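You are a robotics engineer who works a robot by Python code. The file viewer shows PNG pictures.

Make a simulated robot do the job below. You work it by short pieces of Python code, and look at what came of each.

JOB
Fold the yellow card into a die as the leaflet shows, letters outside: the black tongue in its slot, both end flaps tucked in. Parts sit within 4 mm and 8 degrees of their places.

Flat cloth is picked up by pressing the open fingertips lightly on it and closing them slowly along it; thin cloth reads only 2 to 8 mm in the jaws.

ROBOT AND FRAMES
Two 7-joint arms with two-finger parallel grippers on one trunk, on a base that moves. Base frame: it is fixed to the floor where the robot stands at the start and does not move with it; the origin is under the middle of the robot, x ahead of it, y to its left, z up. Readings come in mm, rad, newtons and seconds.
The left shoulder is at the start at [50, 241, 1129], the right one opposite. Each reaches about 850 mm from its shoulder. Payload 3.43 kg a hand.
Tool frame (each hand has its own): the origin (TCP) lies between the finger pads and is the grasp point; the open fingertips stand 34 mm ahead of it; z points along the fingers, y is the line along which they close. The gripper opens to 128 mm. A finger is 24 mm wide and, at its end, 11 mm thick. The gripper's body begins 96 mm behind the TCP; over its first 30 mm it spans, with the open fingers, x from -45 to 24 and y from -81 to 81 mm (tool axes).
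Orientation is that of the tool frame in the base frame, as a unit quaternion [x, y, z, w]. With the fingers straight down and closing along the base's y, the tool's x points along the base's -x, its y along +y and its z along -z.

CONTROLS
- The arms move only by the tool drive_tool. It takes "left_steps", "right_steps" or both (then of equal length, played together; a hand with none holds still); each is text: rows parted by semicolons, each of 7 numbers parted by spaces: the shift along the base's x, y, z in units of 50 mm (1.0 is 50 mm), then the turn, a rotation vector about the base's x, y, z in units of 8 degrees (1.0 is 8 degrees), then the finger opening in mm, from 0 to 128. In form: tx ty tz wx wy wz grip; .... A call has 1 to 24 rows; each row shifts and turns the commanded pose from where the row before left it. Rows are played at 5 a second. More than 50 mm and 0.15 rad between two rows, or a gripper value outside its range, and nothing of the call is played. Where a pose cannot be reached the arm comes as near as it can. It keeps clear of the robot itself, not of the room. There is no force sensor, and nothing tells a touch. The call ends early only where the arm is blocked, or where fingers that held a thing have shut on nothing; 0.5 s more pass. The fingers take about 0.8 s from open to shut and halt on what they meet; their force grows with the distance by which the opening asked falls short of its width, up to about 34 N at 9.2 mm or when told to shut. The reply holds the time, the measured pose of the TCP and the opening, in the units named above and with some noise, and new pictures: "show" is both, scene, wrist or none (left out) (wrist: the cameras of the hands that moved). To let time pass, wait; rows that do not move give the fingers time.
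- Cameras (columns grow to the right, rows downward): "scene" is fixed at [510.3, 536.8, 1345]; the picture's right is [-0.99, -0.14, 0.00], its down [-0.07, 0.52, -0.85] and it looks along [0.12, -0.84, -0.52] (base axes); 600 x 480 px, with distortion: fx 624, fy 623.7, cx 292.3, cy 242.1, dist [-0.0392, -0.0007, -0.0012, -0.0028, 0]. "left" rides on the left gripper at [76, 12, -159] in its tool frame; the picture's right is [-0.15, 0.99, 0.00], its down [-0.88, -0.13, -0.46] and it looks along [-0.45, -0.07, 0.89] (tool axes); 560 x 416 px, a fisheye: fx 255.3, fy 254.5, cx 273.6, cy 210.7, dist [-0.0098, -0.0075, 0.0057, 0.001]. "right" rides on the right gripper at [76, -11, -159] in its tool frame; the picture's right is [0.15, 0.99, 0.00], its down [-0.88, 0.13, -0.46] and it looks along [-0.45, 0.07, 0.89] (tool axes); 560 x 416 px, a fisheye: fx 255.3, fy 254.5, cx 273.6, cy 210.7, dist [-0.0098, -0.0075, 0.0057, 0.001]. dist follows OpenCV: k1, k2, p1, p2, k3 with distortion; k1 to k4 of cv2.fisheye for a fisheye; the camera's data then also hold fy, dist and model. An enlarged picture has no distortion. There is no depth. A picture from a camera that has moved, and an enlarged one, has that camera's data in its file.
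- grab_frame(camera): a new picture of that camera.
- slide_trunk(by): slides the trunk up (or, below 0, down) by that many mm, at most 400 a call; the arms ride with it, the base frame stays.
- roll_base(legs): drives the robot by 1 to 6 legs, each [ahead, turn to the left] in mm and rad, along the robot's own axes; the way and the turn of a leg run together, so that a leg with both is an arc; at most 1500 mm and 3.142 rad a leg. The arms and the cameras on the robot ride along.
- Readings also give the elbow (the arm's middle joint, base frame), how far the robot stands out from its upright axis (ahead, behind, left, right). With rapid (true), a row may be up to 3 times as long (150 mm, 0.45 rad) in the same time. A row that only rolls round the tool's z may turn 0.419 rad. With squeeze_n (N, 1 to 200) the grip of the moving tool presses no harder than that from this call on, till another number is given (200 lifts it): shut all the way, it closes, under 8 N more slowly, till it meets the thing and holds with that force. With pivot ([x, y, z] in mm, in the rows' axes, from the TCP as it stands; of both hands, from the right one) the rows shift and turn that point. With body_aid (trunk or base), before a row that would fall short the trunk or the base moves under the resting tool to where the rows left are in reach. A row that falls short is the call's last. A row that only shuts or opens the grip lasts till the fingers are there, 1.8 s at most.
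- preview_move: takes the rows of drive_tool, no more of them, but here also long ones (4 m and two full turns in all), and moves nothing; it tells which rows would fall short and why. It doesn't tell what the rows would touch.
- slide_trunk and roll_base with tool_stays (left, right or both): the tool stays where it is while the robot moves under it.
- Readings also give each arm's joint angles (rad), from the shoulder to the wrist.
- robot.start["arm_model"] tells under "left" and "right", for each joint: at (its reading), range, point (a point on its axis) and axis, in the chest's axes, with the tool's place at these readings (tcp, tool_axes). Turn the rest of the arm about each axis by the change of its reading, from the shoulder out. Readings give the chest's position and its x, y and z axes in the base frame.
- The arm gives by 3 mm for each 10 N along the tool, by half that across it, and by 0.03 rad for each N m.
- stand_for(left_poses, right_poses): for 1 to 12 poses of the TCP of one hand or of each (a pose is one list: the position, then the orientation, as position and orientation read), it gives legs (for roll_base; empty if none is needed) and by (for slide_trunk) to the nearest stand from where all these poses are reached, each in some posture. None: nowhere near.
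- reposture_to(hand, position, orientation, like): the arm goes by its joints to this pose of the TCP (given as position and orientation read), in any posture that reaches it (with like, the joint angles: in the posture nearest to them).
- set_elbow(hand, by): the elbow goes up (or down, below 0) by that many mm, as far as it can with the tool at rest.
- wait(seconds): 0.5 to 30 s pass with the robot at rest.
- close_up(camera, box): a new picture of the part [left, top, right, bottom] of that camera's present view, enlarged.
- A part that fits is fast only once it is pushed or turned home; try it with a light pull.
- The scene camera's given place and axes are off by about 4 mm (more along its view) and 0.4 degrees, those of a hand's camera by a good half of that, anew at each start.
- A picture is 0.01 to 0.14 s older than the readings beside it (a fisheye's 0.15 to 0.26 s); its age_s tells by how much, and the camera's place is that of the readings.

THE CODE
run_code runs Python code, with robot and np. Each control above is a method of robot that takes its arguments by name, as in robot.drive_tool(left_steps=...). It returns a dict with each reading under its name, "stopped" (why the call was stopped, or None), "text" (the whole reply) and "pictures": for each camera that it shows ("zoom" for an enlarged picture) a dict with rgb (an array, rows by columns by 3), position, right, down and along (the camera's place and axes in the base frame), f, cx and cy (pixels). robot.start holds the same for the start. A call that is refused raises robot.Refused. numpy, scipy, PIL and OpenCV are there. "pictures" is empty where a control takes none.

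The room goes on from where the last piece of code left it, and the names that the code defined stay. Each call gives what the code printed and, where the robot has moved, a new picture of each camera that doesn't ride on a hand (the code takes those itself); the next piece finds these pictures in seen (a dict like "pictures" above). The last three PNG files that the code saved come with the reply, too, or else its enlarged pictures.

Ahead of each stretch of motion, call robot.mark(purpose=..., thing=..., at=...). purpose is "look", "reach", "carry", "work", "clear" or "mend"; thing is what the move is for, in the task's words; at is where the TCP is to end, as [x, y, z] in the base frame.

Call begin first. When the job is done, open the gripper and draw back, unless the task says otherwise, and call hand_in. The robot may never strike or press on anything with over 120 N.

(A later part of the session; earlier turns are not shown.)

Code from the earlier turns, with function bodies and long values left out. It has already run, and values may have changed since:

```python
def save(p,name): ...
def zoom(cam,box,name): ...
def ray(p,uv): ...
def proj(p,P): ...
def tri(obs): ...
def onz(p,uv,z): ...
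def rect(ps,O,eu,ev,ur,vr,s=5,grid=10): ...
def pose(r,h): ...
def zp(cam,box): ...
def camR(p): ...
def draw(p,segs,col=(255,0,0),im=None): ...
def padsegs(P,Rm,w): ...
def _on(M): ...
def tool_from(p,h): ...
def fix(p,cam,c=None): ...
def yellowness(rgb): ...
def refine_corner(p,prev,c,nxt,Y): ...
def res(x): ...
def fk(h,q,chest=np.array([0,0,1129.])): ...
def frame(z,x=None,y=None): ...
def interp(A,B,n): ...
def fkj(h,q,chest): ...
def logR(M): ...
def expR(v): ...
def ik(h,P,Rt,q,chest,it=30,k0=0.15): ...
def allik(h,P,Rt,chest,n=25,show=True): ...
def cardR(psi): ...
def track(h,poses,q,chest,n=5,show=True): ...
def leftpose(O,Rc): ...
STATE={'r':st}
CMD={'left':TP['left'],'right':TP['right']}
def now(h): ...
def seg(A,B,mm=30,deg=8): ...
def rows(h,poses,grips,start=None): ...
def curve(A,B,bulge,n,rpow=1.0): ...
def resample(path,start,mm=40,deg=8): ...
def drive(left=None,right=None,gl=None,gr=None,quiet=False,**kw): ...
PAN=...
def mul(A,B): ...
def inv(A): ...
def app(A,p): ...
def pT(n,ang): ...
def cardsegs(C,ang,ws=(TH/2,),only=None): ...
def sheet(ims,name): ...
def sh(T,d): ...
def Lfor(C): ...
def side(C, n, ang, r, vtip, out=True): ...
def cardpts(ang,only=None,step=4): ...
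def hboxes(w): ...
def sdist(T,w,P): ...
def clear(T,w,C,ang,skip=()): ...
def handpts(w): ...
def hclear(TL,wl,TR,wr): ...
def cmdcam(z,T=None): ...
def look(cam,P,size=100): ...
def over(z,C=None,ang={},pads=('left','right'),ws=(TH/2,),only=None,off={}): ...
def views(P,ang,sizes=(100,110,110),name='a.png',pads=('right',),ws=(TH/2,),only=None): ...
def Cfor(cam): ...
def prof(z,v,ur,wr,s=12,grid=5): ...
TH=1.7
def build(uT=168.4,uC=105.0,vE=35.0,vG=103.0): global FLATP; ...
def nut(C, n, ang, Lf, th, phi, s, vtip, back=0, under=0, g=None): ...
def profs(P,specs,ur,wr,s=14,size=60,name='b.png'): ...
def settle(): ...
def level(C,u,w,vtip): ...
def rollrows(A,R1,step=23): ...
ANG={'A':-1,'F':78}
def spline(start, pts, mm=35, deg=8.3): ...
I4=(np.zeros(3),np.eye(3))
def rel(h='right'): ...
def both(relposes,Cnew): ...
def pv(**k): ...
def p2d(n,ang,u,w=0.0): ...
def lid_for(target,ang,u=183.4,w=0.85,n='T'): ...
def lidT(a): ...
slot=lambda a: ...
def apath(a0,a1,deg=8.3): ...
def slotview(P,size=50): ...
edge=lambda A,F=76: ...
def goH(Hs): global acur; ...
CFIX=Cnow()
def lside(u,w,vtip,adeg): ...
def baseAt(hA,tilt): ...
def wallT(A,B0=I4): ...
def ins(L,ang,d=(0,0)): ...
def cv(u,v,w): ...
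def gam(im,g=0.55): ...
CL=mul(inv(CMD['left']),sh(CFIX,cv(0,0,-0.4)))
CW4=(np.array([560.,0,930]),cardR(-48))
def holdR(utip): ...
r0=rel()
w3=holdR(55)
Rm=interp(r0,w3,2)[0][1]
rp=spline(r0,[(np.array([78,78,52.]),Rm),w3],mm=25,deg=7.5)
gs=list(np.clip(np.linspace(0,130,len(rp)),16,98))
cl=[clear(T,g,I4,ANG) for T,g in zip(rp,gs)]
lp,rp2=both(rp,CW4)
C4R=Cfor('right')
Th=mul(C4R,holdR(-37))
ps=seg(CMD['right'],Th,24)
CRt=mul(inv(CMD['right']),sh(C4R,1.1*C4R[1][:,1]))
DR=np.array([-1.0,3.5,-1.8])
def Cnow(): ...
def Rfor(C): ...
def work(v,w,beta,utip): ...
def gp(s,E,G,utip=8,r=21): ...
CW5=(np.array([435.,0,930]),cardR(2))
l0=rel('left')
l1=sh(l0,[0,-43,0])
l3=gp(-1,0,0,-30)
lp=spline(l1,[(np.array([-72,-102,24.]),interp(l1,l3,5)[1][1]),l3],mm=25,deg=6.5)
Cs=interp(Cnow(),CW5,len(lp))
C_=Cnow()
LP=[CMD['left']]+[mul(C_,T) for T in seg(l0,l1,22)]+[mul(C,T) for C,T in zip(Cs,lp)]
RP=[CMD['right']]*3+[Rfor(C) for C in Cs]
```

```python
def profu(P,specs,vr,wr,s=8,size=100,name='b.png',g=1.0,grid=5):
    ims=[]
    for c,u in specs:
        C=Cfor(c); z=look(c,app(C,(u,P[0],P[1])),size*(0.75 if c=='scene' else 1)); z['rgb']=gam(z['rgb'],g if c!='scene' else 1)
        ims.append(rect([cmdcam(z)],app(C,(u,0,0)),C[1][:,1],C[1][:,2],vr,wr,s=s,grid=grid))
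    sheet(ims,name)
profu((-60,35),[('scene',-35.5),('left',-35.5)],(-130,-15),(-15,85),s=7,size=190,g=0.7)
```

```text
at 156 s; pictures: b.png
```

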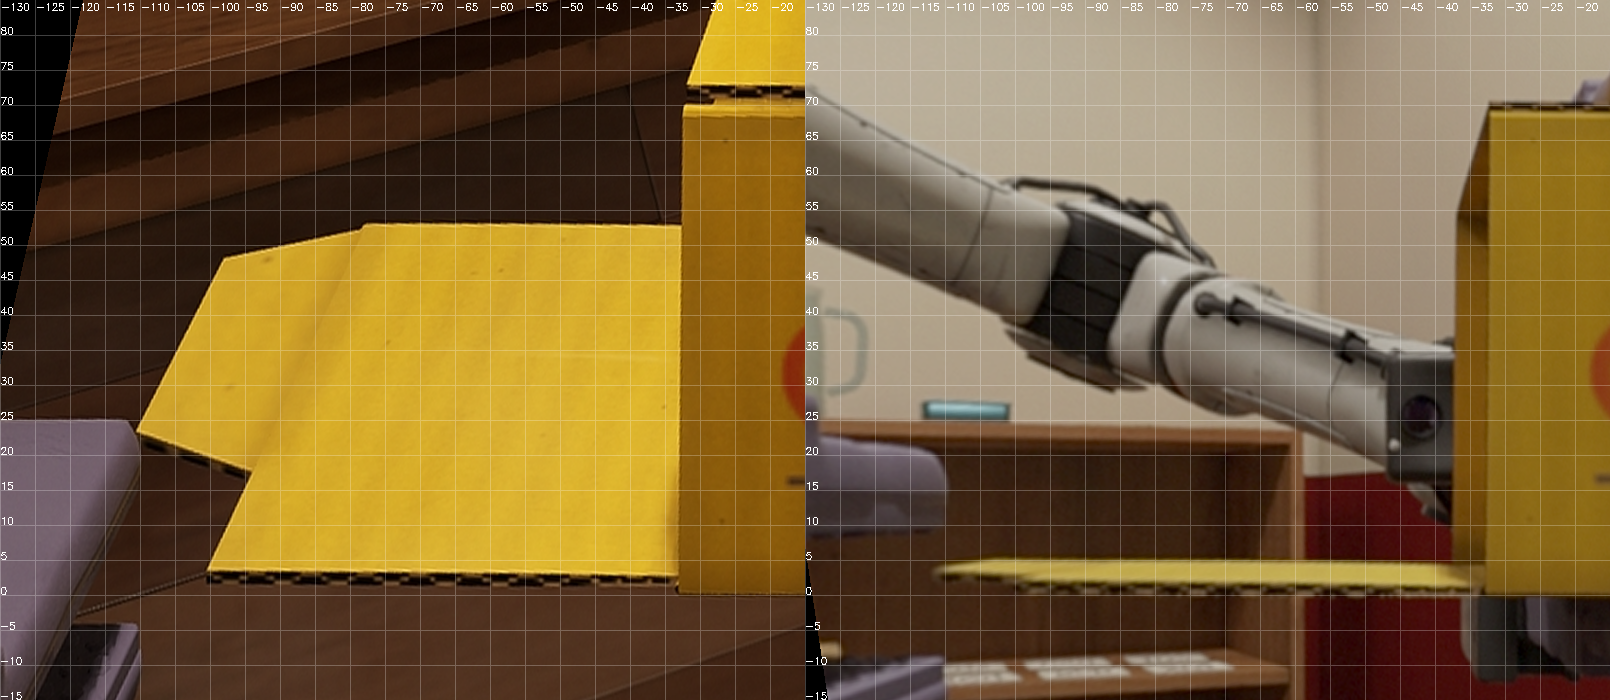

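```python
def adj(u,v,w):
    global DR
    DR=DR-Cnow()[1]@np.array([u,v,w],float)
adj(0,2.6,0.6)
def Lw(ps): 
    C=Cnow(); return [mul(C,T) for T in ps]
def foldG(s,name):
    Tp=gp(s,0,0); ps=seg(rel('left'),Tp,20)
    r=drive(left=Lw(ps+[Tp]),gl=[14]*len(ps)+[0],squeeze_n=12)
    an=list(np.linspace(0,106,14)[1:])+[106]+list(np.linspace(106,58,7)[1:])
    ps=[gp(s,0,a) for a in an]
    robot.mark(purpose='work',thing=name,at=list(map(float,Lw(ps)[-1][0])))
    r=drive(left=Lw(ps+[ps[-1]]),gl=[0]*(len(ps)-2)+[8,18,18])
print(clear(gp(-1,0,106),1.5,I4,dict(ANG,G1=106),skip=('G1',)),hclear(Lw([gp(-1,0,106)])[0],2,CMD['right'],72))
if pv(left=Lw([gp(-1,0,a) for a in np.linspace(0,106,14)])):
    foldG(-1,'near end flap'); ANG.update(G1=53)
    l0=rel('left'); lp=spline(l0,[sh(l0,[-42,0,0]),work(-60,14,-35,-52),work(60,4,-8,-52),gp(1,0,0,-30)],mm=35)
    cl=[clear(T,18,I4,ANG) for T in lp]; print(cl,min(hclear(T,18,CMD['right'],72) for T in Lw(lp)))
    if pv(left=Lw(lp)) and min(c[1] for c in cl)>4:
        robot.mark(purpose='reach',thing='far end flap',at=list(map(float,Lw(lp)[-1][0])))
        r=drive(left=Lw(lp),gl=18); settle()
        V=views((0,95,10),ANG,sizes=(160,200,160),pads=('left',))
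        profu((-108,8),[('scene',-13)],(-130,-85),(-10,30),s=12,size=70)
```

```text
('E1', 3.1) 66.0
every row is in reach
left at [313.69  20.17 928.36] err [ 0.93 -1.58 -2.24] rot [-0.11 -0.12 -0.19] w 0.9 q [0.175, 0.902, -0.698, 2.155, -0.831, 0.668, 0.051] chest 1128.6
left at [321.47  21.69 946.77] err [-1.16 -0.4  -1.64] rot [ 0.02 -0.34 -0.07] w 18.1 q [0.428, 1.016, -0.942, 2.171, -0.592, 0.557, 0.925] chest 1128.6
[('E1', 11.6), ('E1', 8.9), ('E1', 13.9), ('E1', 17.1), ('A', 16.1), ('A', 16.1), ('A', 16.1), ('E2', 17.4), ('E2', 11.1), ('E2', 11.9)] 11.5
every row is in reach
left at [558.37  68.12 928.68] err [-0.92 -0.26 -1.92] rot [-0.01  0.04 -0.22] w 18.1 q [0.798, 0.504, -0.738, 1.093, -0.747, 1.236, -0.012] chest 1128.6
at 165 s; pictures: scene, a.png, b.png
```

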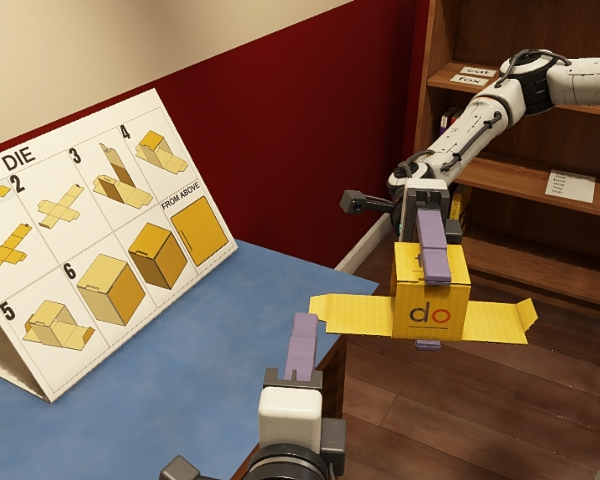

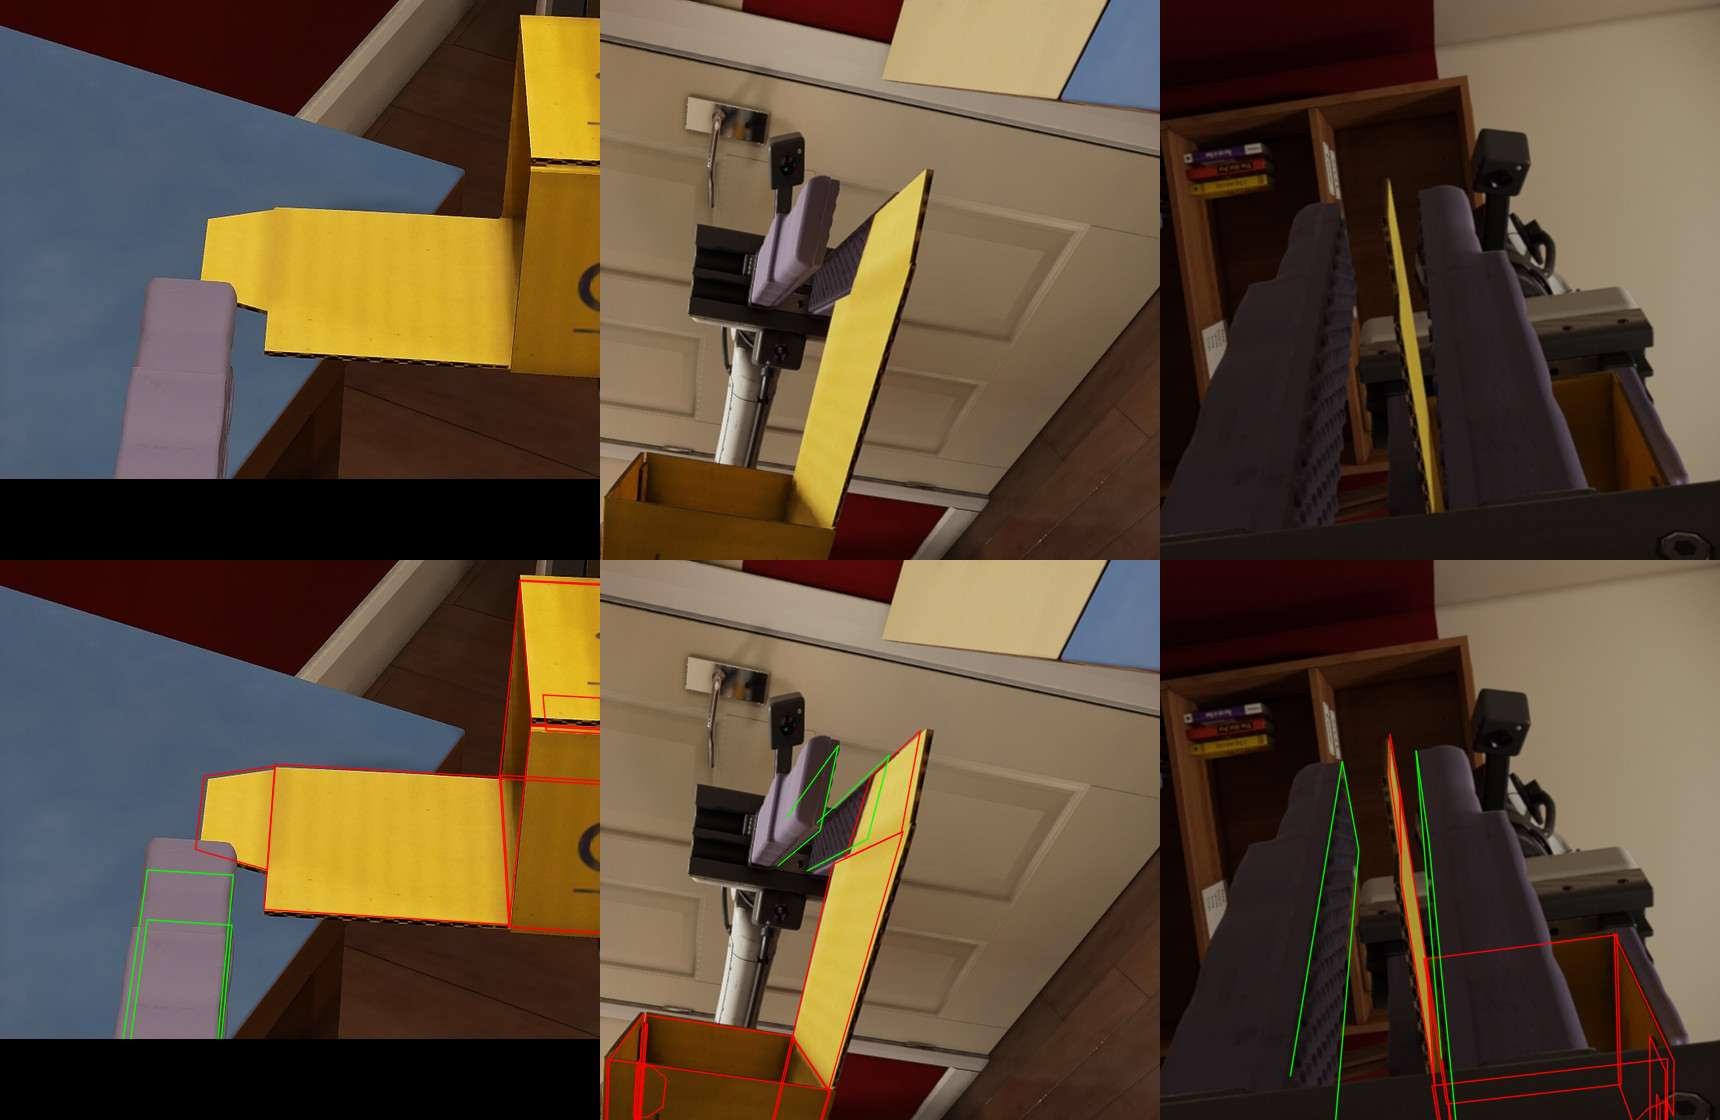

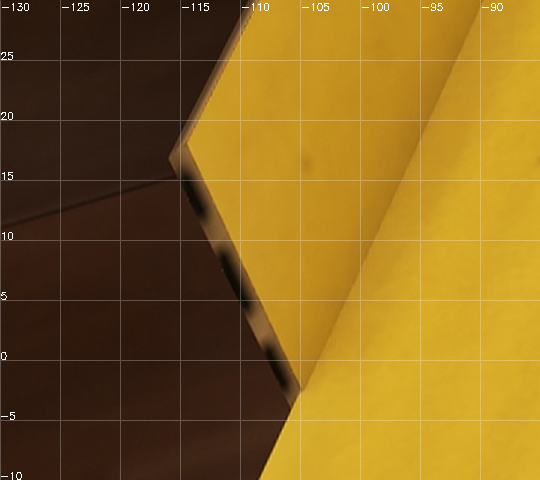

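```python
for n,s in (('1',-1),('2',1)):
    PAN['E'+n]=([(-34,s*35),(34,s*35),(34,s*103.1),(-34,s*103.1)],'base',(0,s*35),(s,0,0))
    PAN['G'+n]=([(-16.6,s*103.1),(33,s*103.1),(26,s*123.5),(-9.3,s*123.5)],'E'+n,(0,s*103.1),(s,0,0))
FLATP=cardpts({},step=1.0)
from scipy.optimize import brentq
d2=lambda a:np.array([np.cos(np.radians(a)),np.sin(np.radians(a))]); n2=lambda a:d2(a-90)
def cradle(s,E,G,a=10.5,g=18,offG=0,offE=0,utip=8,info=False):
    K=np.array([35,0])+68.1*d2(E); pG=K+a*d2(E+G)+(0.85+offG)*n2(E+G); pE=lambda b:K-b*d2(E)+(0.85+offE)*n2(E)
    b=brentq(lambda b:np.linalg.norm(pG-pE(b))-g,2,40); l=pG-pE(b); beta=np.degrees(np.arctan2(l[1],l[0]))-90; c=(pG+pE(b))/2+12*d2(beta)
    if info: print('b %.1f beta %.1f'%(b,beta),pG,pE(b))
    return work(s*c[0],c[1],s*beta,utip)
foldG(1,'far end flap'); ANG.update(G2=52)
c0=cradle(1,0,52,info=True); c0b=sh(c0,4*c0[1][:,0])
K=np.array([103.1,0])
def orb(s,ang,r,beta): p=K+r*d2(ang); return work(s*p[0],p[1],s*beta,8)
lp=spline(rel('left'),[orb(1,52,34,45),orb(1,25,38,5),orb(1,-15,34,-35),c0b],mm=15)
cl=[clear(T,18,I4,ANG) for T in lp]; print(cl)
if pv(left=Lw(lp)) and min(c[1] for c in cl)>2.5:
    robot.mark(purpose='reach',thing='far end panel',at=list(map(float,Lw(lp)[-1][0])))
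    r=drive(left=Lw(lp),gl=18); settle()
    V=views((0,100,0),ANG,sizes=(120,120,160),pads=('left',))
```

```text
left at [561.43  28.73 928.47] err [ 0.81 -1.67 -2.13] rot [ 0.06  0.11 -0.05] w 1.0 q [0.808, 0.442, -0.766, 1.101, -0.777, 1.162, 0.002] chest 1128.6
left at [550.96  28.06 947.03] err [ 0.21 -2.   -1.38] rot [-0.19  0.2   0.11] w 17.9 q [0.74, 0.422, -0.618, 1.21, -0.92, 1.178, -0.89] chest 1128.6
b 8.7 beta -61.5 [110.23   7.75] [94.42 -0.85]
[('G2', 6.4), ('G2', 7.2), ('G2', 9.1), ('G2', 9.8), ('G2', 10.4), ('G2', 11.1), ('G2', 11.1), ('G2', 10.5), ('G2', 11.2), ('G2', 13.8), ('G2', 16.7), ('G2', 18.2), ('E2', 13.0), ('E2', 6.1), ('E2', 3.5)]
every row is in reach
left at [545.91  29.07 918.05] err [-0.69 -0.84 -1.95] rot [0.34 0.   0.35] w 17.9 q [0.826, 0.524, -0.916, 1.176, -0.63, 1.073, 1.005] chest 1129.4
at 175 s; pictures: scene, a.png
```

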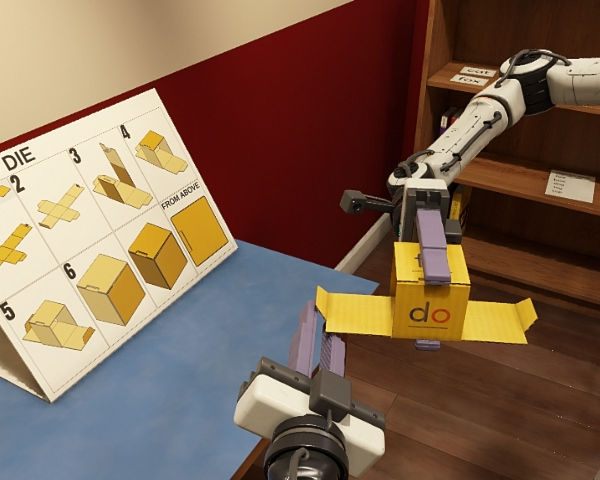

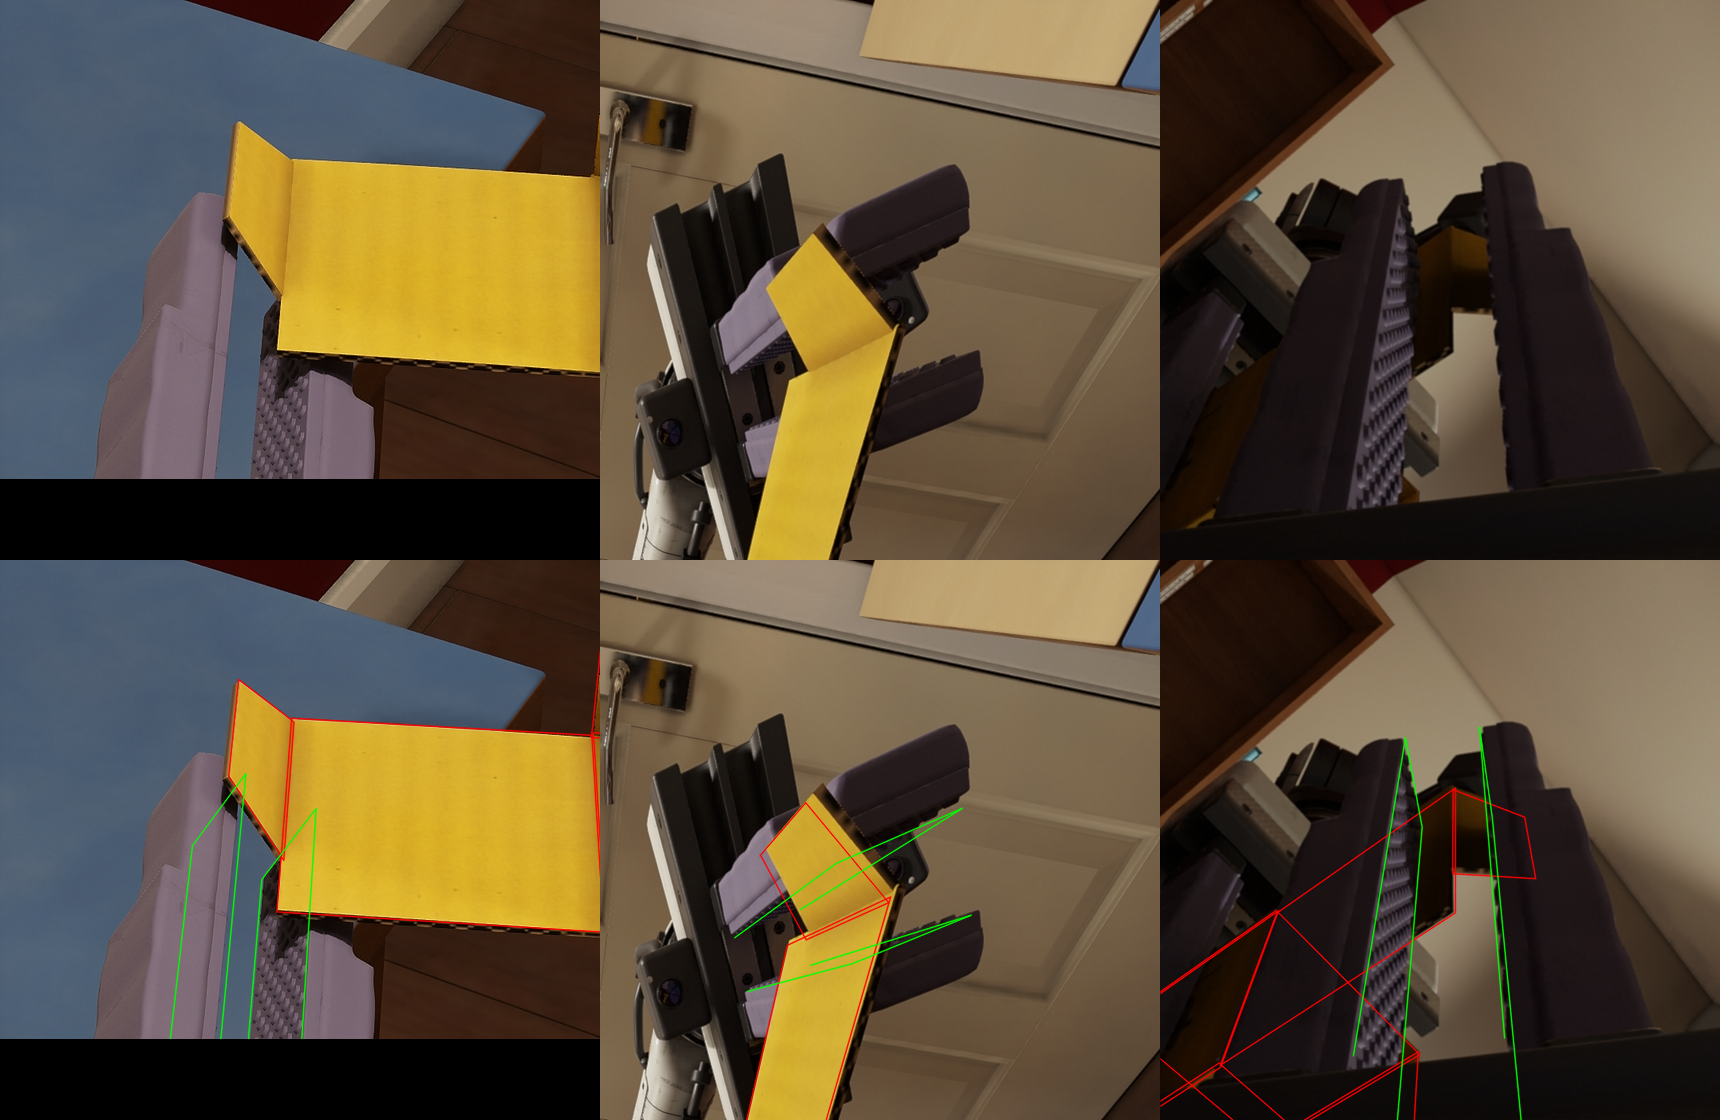

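```python
def raiseE(s,name):
    ps=[cradle(s,E,52+E/55*4) for E in np.linspace(0,55,8)]+[cradle(s,55+11*t,56+50*t,offE=0.8*min(1,2*t)) for t in np.linspace(0,1,6)[1:]]
    print(max(np.degrees(np.linalg.norm(logR(b[1]@a[1].T))) for a,b in zip(ps[:-1],ps[1:])))
    if pv(left=Lw(ps)):
        robot.mark(purpose='work',thing=name,at=list(map(float,Lw([work(s*47,63,0,8)])[0][0])))
        drive(left=Lw(ps),gl=18); settle()
raiseE(1,'far end flap tucked in')
V=views((0,50,62),dict(ANG,E2=66,G2=106),sizes=(110,120,130),pads=('left',))
profu((50,62),[('right',26),('scene',-10),('left',-10)],(25,80),(40,90),s=10,size=110,g=0.7)
```

```text
8.113876242300721
every row is in reach
left at [503.72  27.92 989.55] err [ 0.48 -0.48 -0.64] rot [0.25 0.04 0.3 ] w 17.9 q [0.693, 0.583, -0.663, 1.546, -0.878, 1.009, -0.035] chest 1129.4
at 178 s; pictures: scene, a.png, b.png
```

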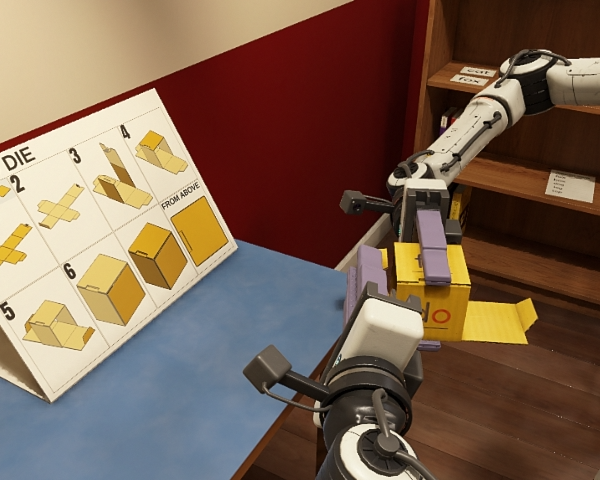

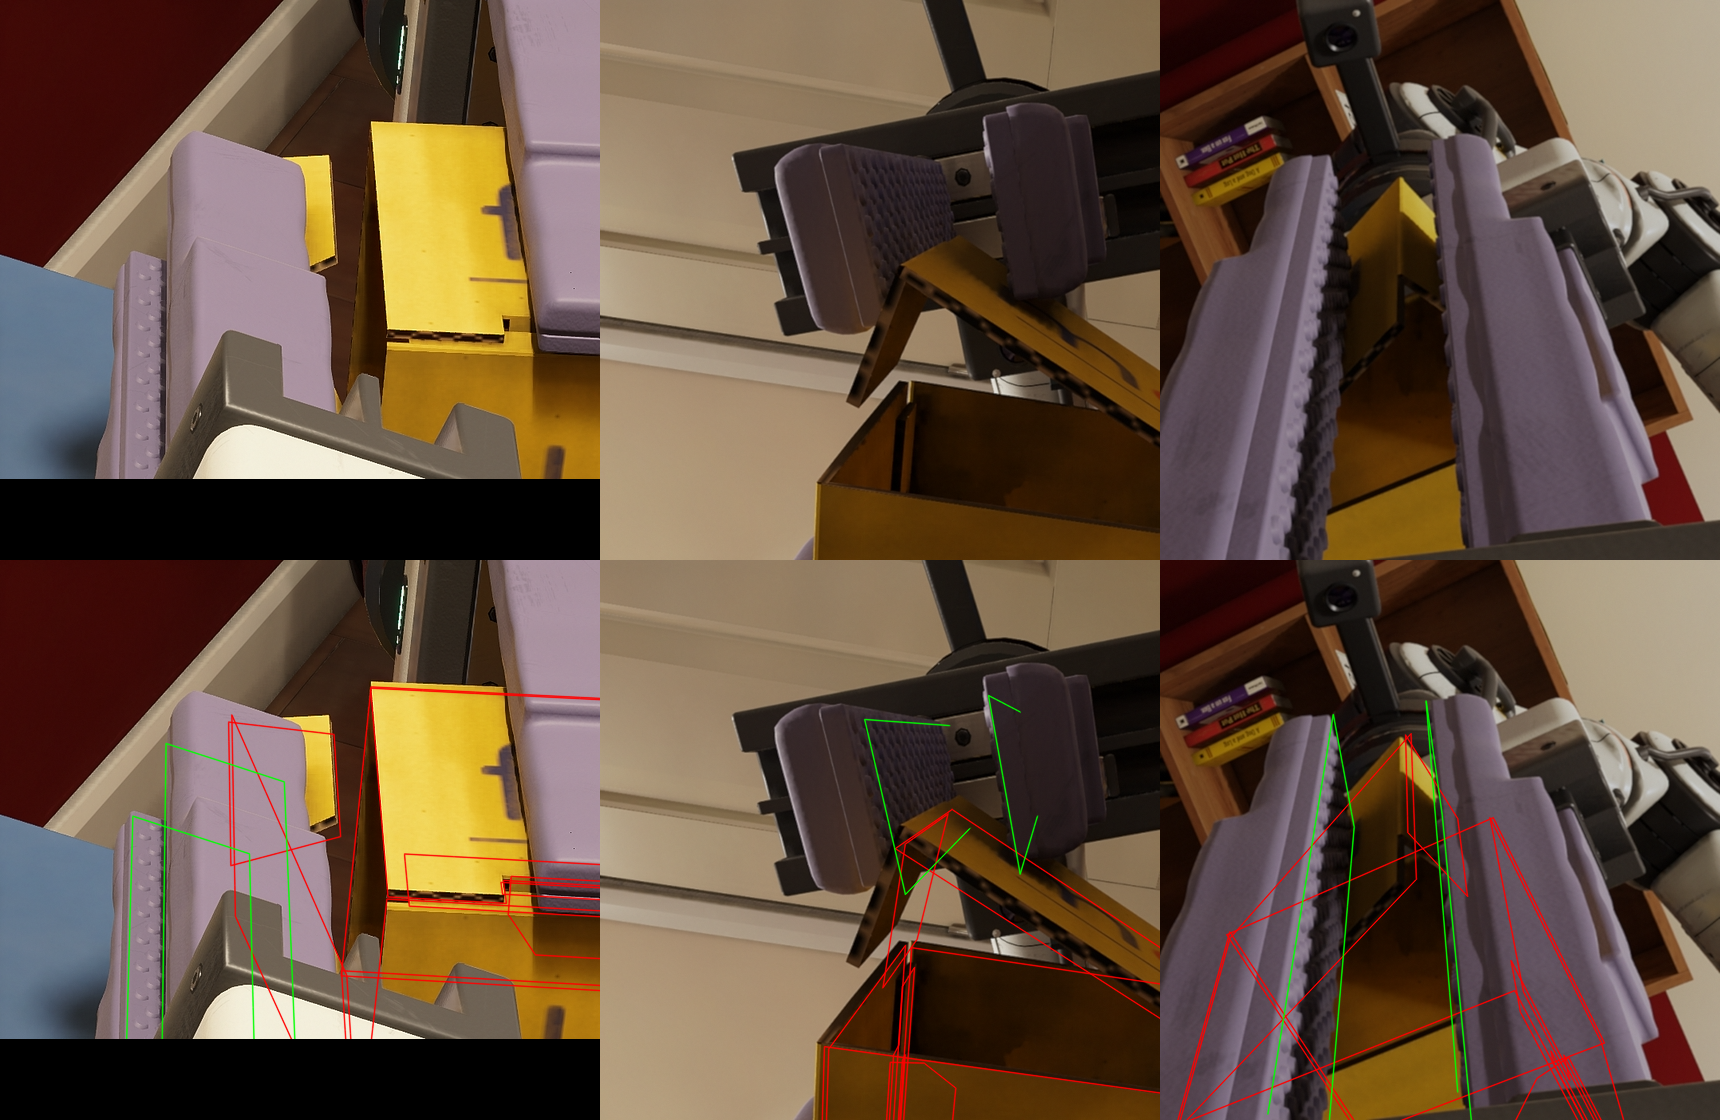

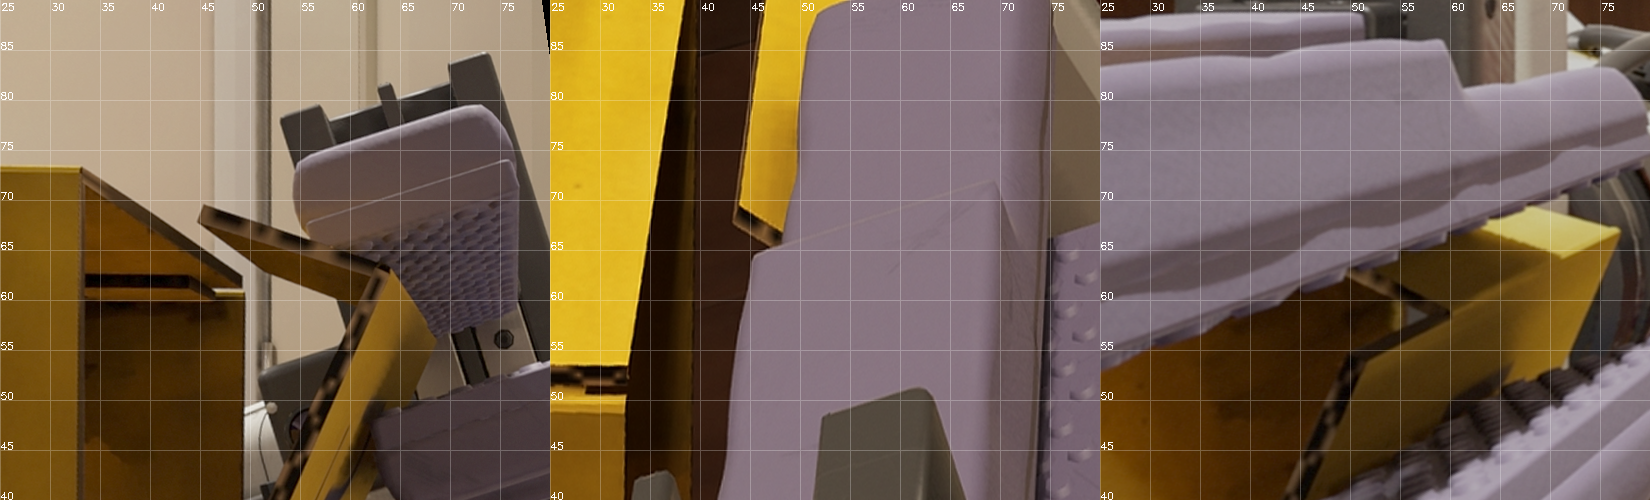

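```python
dl=np.array([0,-1.5,-1.7])
drive(left=Lw([sh(cradle(1,66.5,106,offE=0.8),dl),sh(cradle(1,68.5,107,offE=0.8),dl)]),gl=18); settle()
profu((50,62),[('right',26),('scene',-10),('left',-10)],(25,80),(40,90),s=10,size=110,g=0.7)
```

```text
left at [499.76  26.09 987.86] err [ 0.69 -2.17 -1.74] rot [0.18 0.03 0.27] w 17.9 q [0.681, 0.586, -0.656, 1.566, -0.887, 1.004, -0.07] chest 1129.4
at 180 s; pictures: scene, b.png
```

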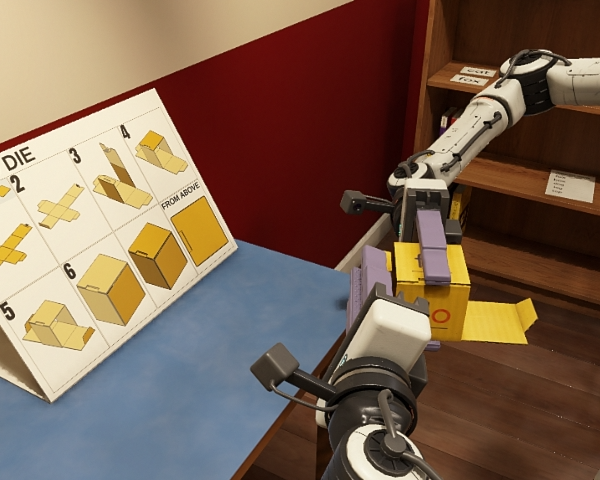

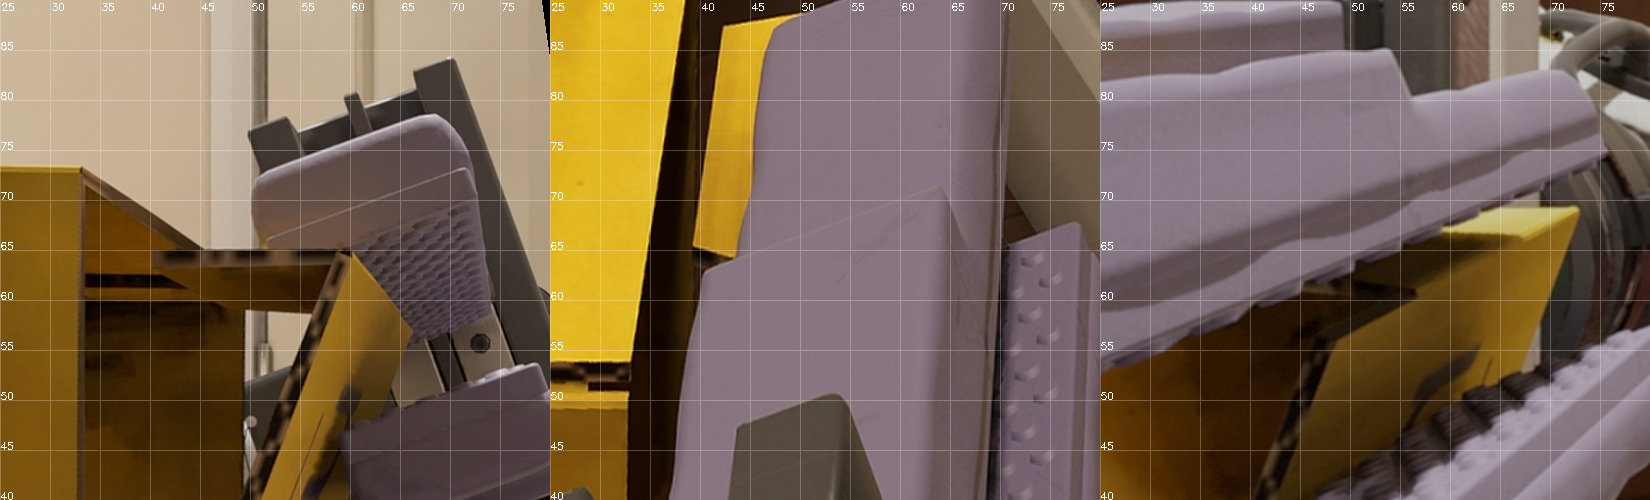

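```python
def pushE(s,E,b,beta=10,g=18,utip=8):
    p=np.array([35,0])+(68.1-b)*d2(E)+0.85*n2(E); c=p+g/2*d2(beta+90)+12*d2(beta); return work(s*c[0],c[1],s*beta,utip)
ps=[sh(cradle(1,E,175.5-E,offE=0.5),dl) for E in (72,75.5)]+[sh(pushE(1,E,b,be),[0,-1.2,-0.7]) for E,b,be in ((77,12.5,14),(80,10.5,10),(85,10.5,10),(89.5,10.5,10))]
print([clear(T,18,I4,ANG,skip=('E2','G2')) for T in ps],hclear(Lw(ps)[-1],18,CMD['right'],72))
drive(left=Lw(ps),gl=18); settle()
profu((45,55),[('right',35),('scene',-35.5),('left',-35.5)],(20,75),(35,85),s=10,size=110,g=0.7)
V=views((0,35,40),dict(ANG,E2=90,G2=90),sizes=(140,160,160),pads=('left',))
```

```text
[('C', 5.0), ('C', 1.3), ('C', 6.4), ('C', 6.0), ('C', 3.1), ('A', -0.9)] 22.7
Traceback (most recent call last):
  File "code83", line 6, in <module>
    drive(left=Lw(ps),gl=18); settle()
    ~~~~~^^^^^^^^^^^^^^^^^^^
  File "code21", line 20, in drive
    r=robot.drive_tool(**args,**kw); STATE['r']=r
Refused: row 3 steps farther than a row can; nothing moved
at 180 s; pictures: scene
```

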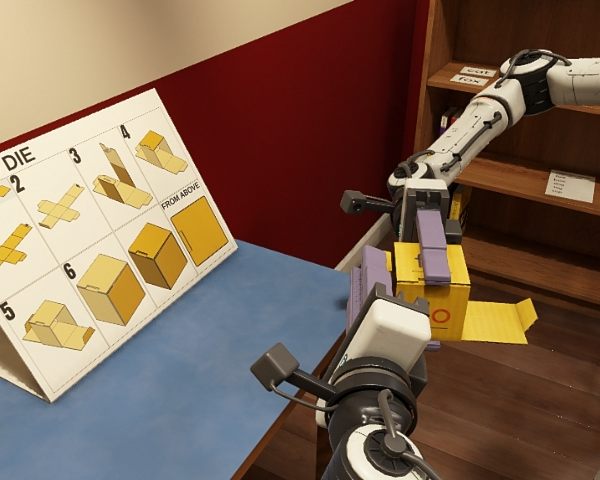

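```python
def fine(ps,mm=30,deg=8.3):
    out=[];cur=rel('left')
    for T in ps: out+=seg(cur,T,mm,deg); cur=T
    return out
drive(left=Lw(fine(ps)),gl=18); settle()
profu((45,55),[('right',35),('scene',-35.5),('left',-35.5)],(20,75),(35,85),s=10,size=110,g=0.7)
V=views((0,35,40),dict(ANG,E2=90,G2=90),sizes=(140,160,160),pads=('left',))
```

```text
left at [482.12  26.23 996.41] err [ 0.05 -1.43 -2.03] rot [ 0.15 -0.    0.35] w 18.0 q [0.672, 0.642, -0.684, 1.653, -0.857, 0.946, 0.124] chest 1129.4
at 182 s; pictures: scene, b.png, a.png
```

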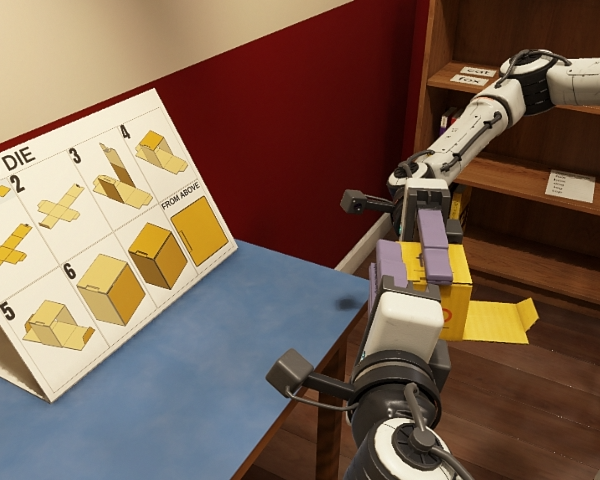

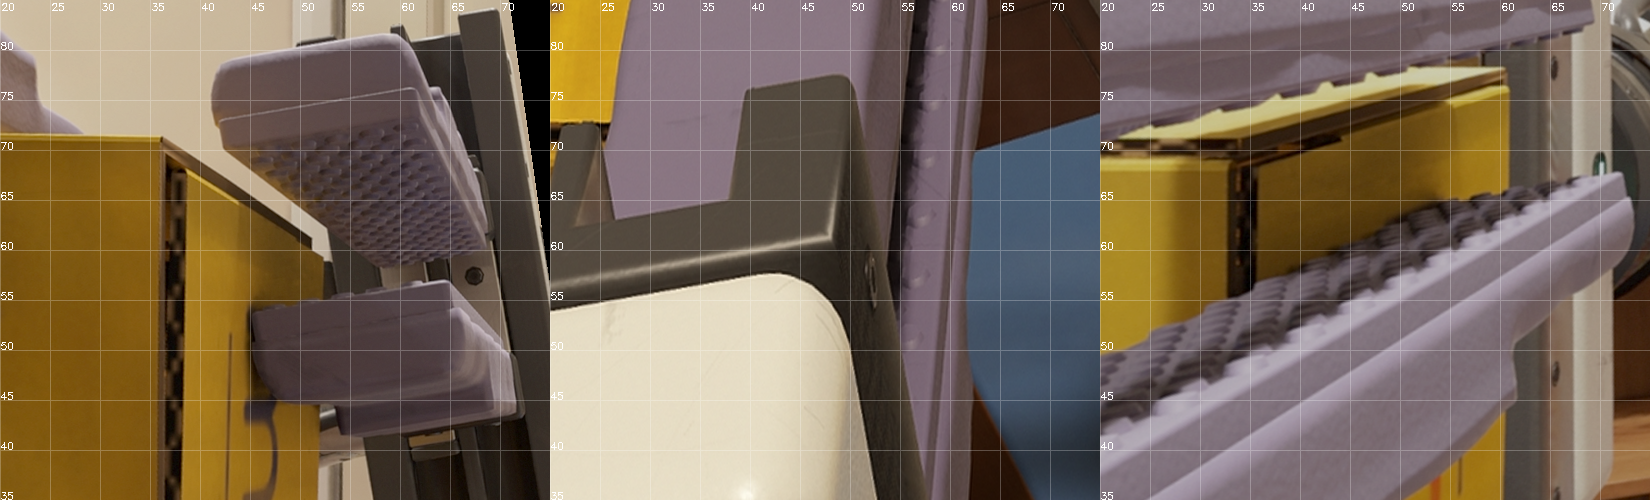

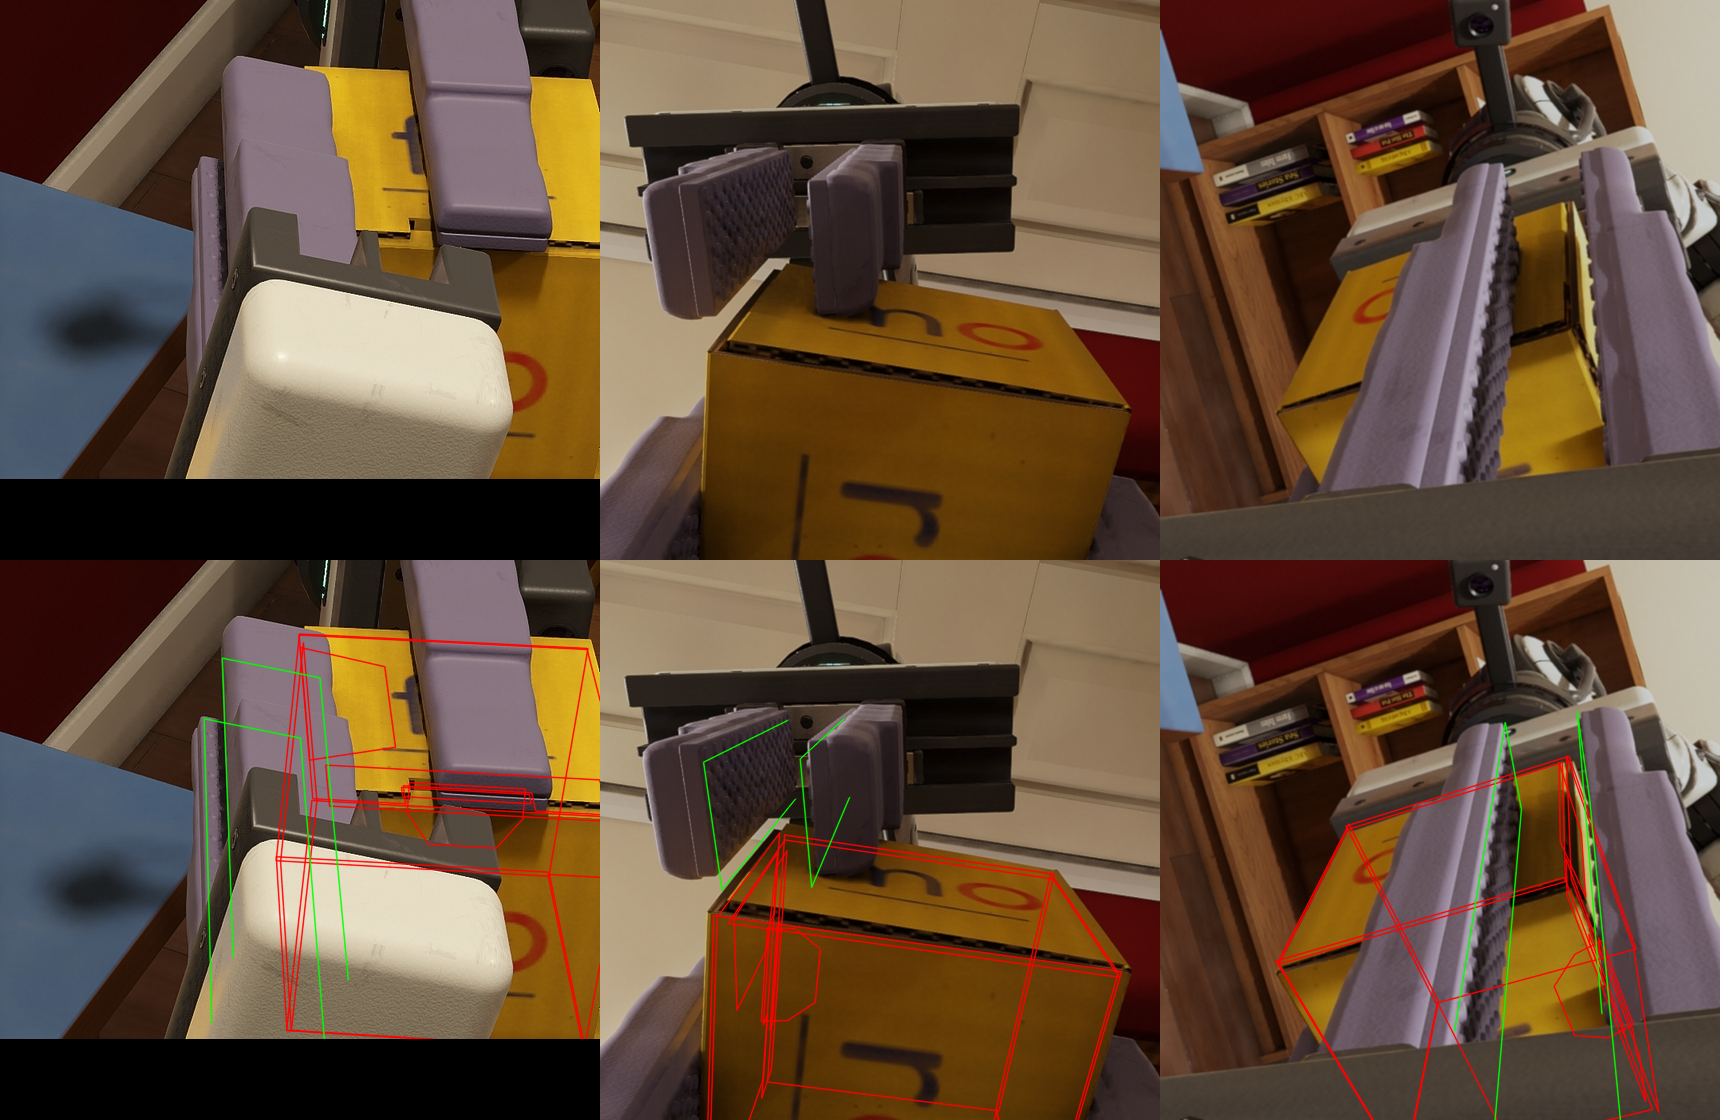

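```python
l0=rel('left')
drive(left=Lw([l0,sh(l0,[0,-1.3,0]),sh(l0,[0,-2.6,0])]),right=[CMD['right']],gl=18,gr=0,squeeze_n=22); settle()
profu((45,55),[('right',35),('scene',-35.5),('left',-35.5)],(20,75),(35,85),s=10,size=110,g=0.7)
profu((38,35),[('right',35)],(20,55),(-5,78),s=10,size=170,g=0.6,name='a.png')
```

```text
left at [479.81  26.13 997.49] err [ 0.34 -1.44 -0.95] rot [ 0.04 -0.01  0.3 ] w 18.0 q [0.667, 0.648, -0.684, 1.663, -0.859, 0.941, 0.126] chest 1129.4
right at [432.25   7.16 963.54] err [-0.55  0.7   0.24] rot [ 0.28 -0.5   0.46] w 71.3 q [1.225, 0.817, -1.642, 1.73, 0.058, 0.702, -0.452] chest 1129.4
at 183 s; pictures: scene, b.png, a.png
```

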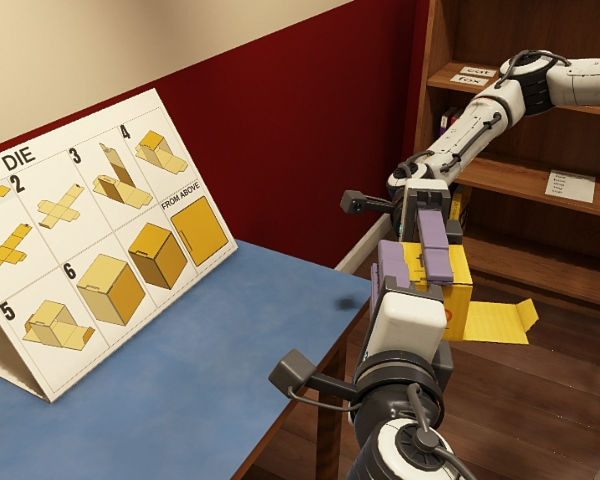

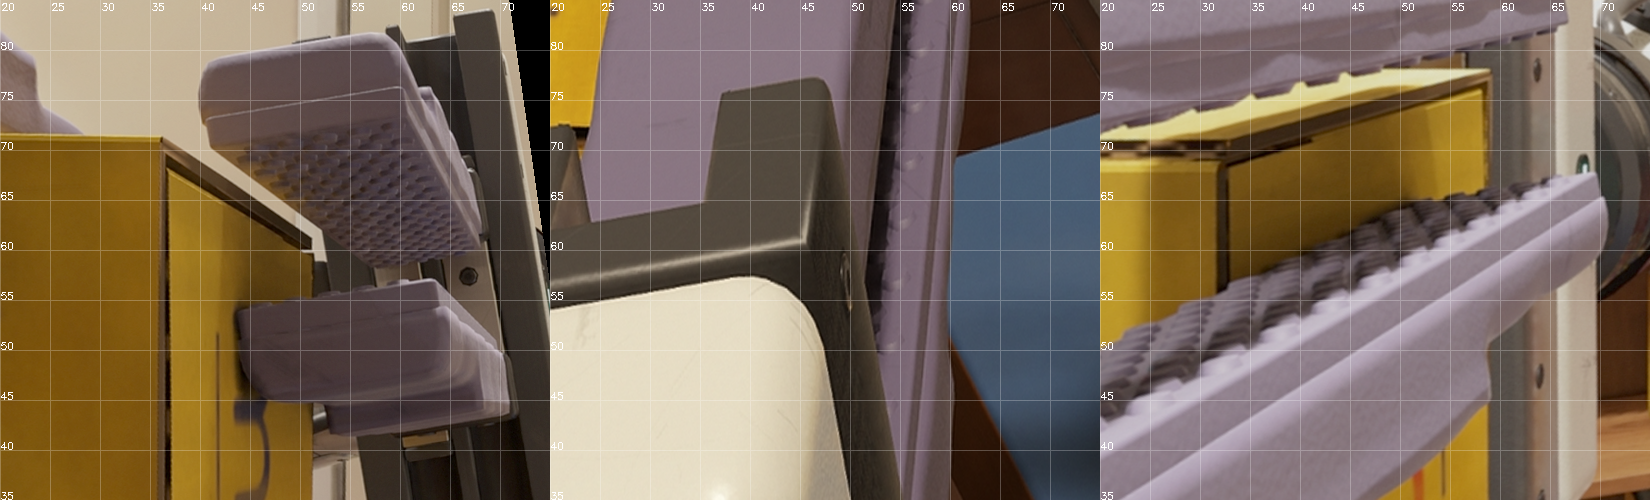

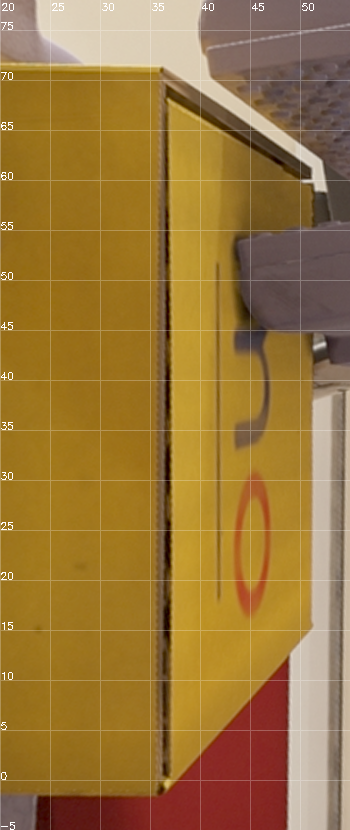

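```python
ANG.update(E2=90,G2=90,G1=52)
l0=rel('left'); c0=cradle(-1,0,52); c0b=sh(c0,-7*c0[1][:,0])
w1=sh(l0,[-4,9,1]); w2=sh(l0,[-60,9,1]); w4=sh(c0b,[-56,0,0])
lp=[w1]+spline(w1,[w2,(np.array([-90,-40,30.]),interp(w2,w4,2)[0][1]),w4],mm=32)
cl=[clear(T,18,I4,ANG) for T in lp]; print(cl,min(hclear(T,18,CMD['right'],72) for T in Lw(lp)))
if pv(left=Lw(lp)) and min(c[1] for c in cl)>3:
    robot.mark(purpose='reach',thing='near end panel',at=list(map(float,Lw([c0b])[0][0])))
    r=drive(left=Lw(lp),gl=18); settle()
    profu((38,35),[('right',35),('scene',-35.5)],(20,55),(-5,78),s=10,size=170,g=0.6,name='b.png')
    V=views((0,-80,20),ANG,sizes=(200,160,200),pads=('left',))
```

```text
[('C', 5.1), ('C', 5.1), ('C', 16.7), ('C', 17.9), ('C', 19.4), ('A', 20.0), ('A', 20.1), ('E1', 19.7), ('E1', 16.9), ('E1', 14.8)] 14.8
every row is in reach
left at [322.71  76.79 917.45] err [-0.69 -1.36  0.09] rot [-0.2  -0.39  0.4 ] w 17.9 q [-0.089, 0.794, -0.295, 2.07, -0.902, 0.981, -0.986] chest 1129.5
at 186 s; pictures: scene, b.png, a.png
```

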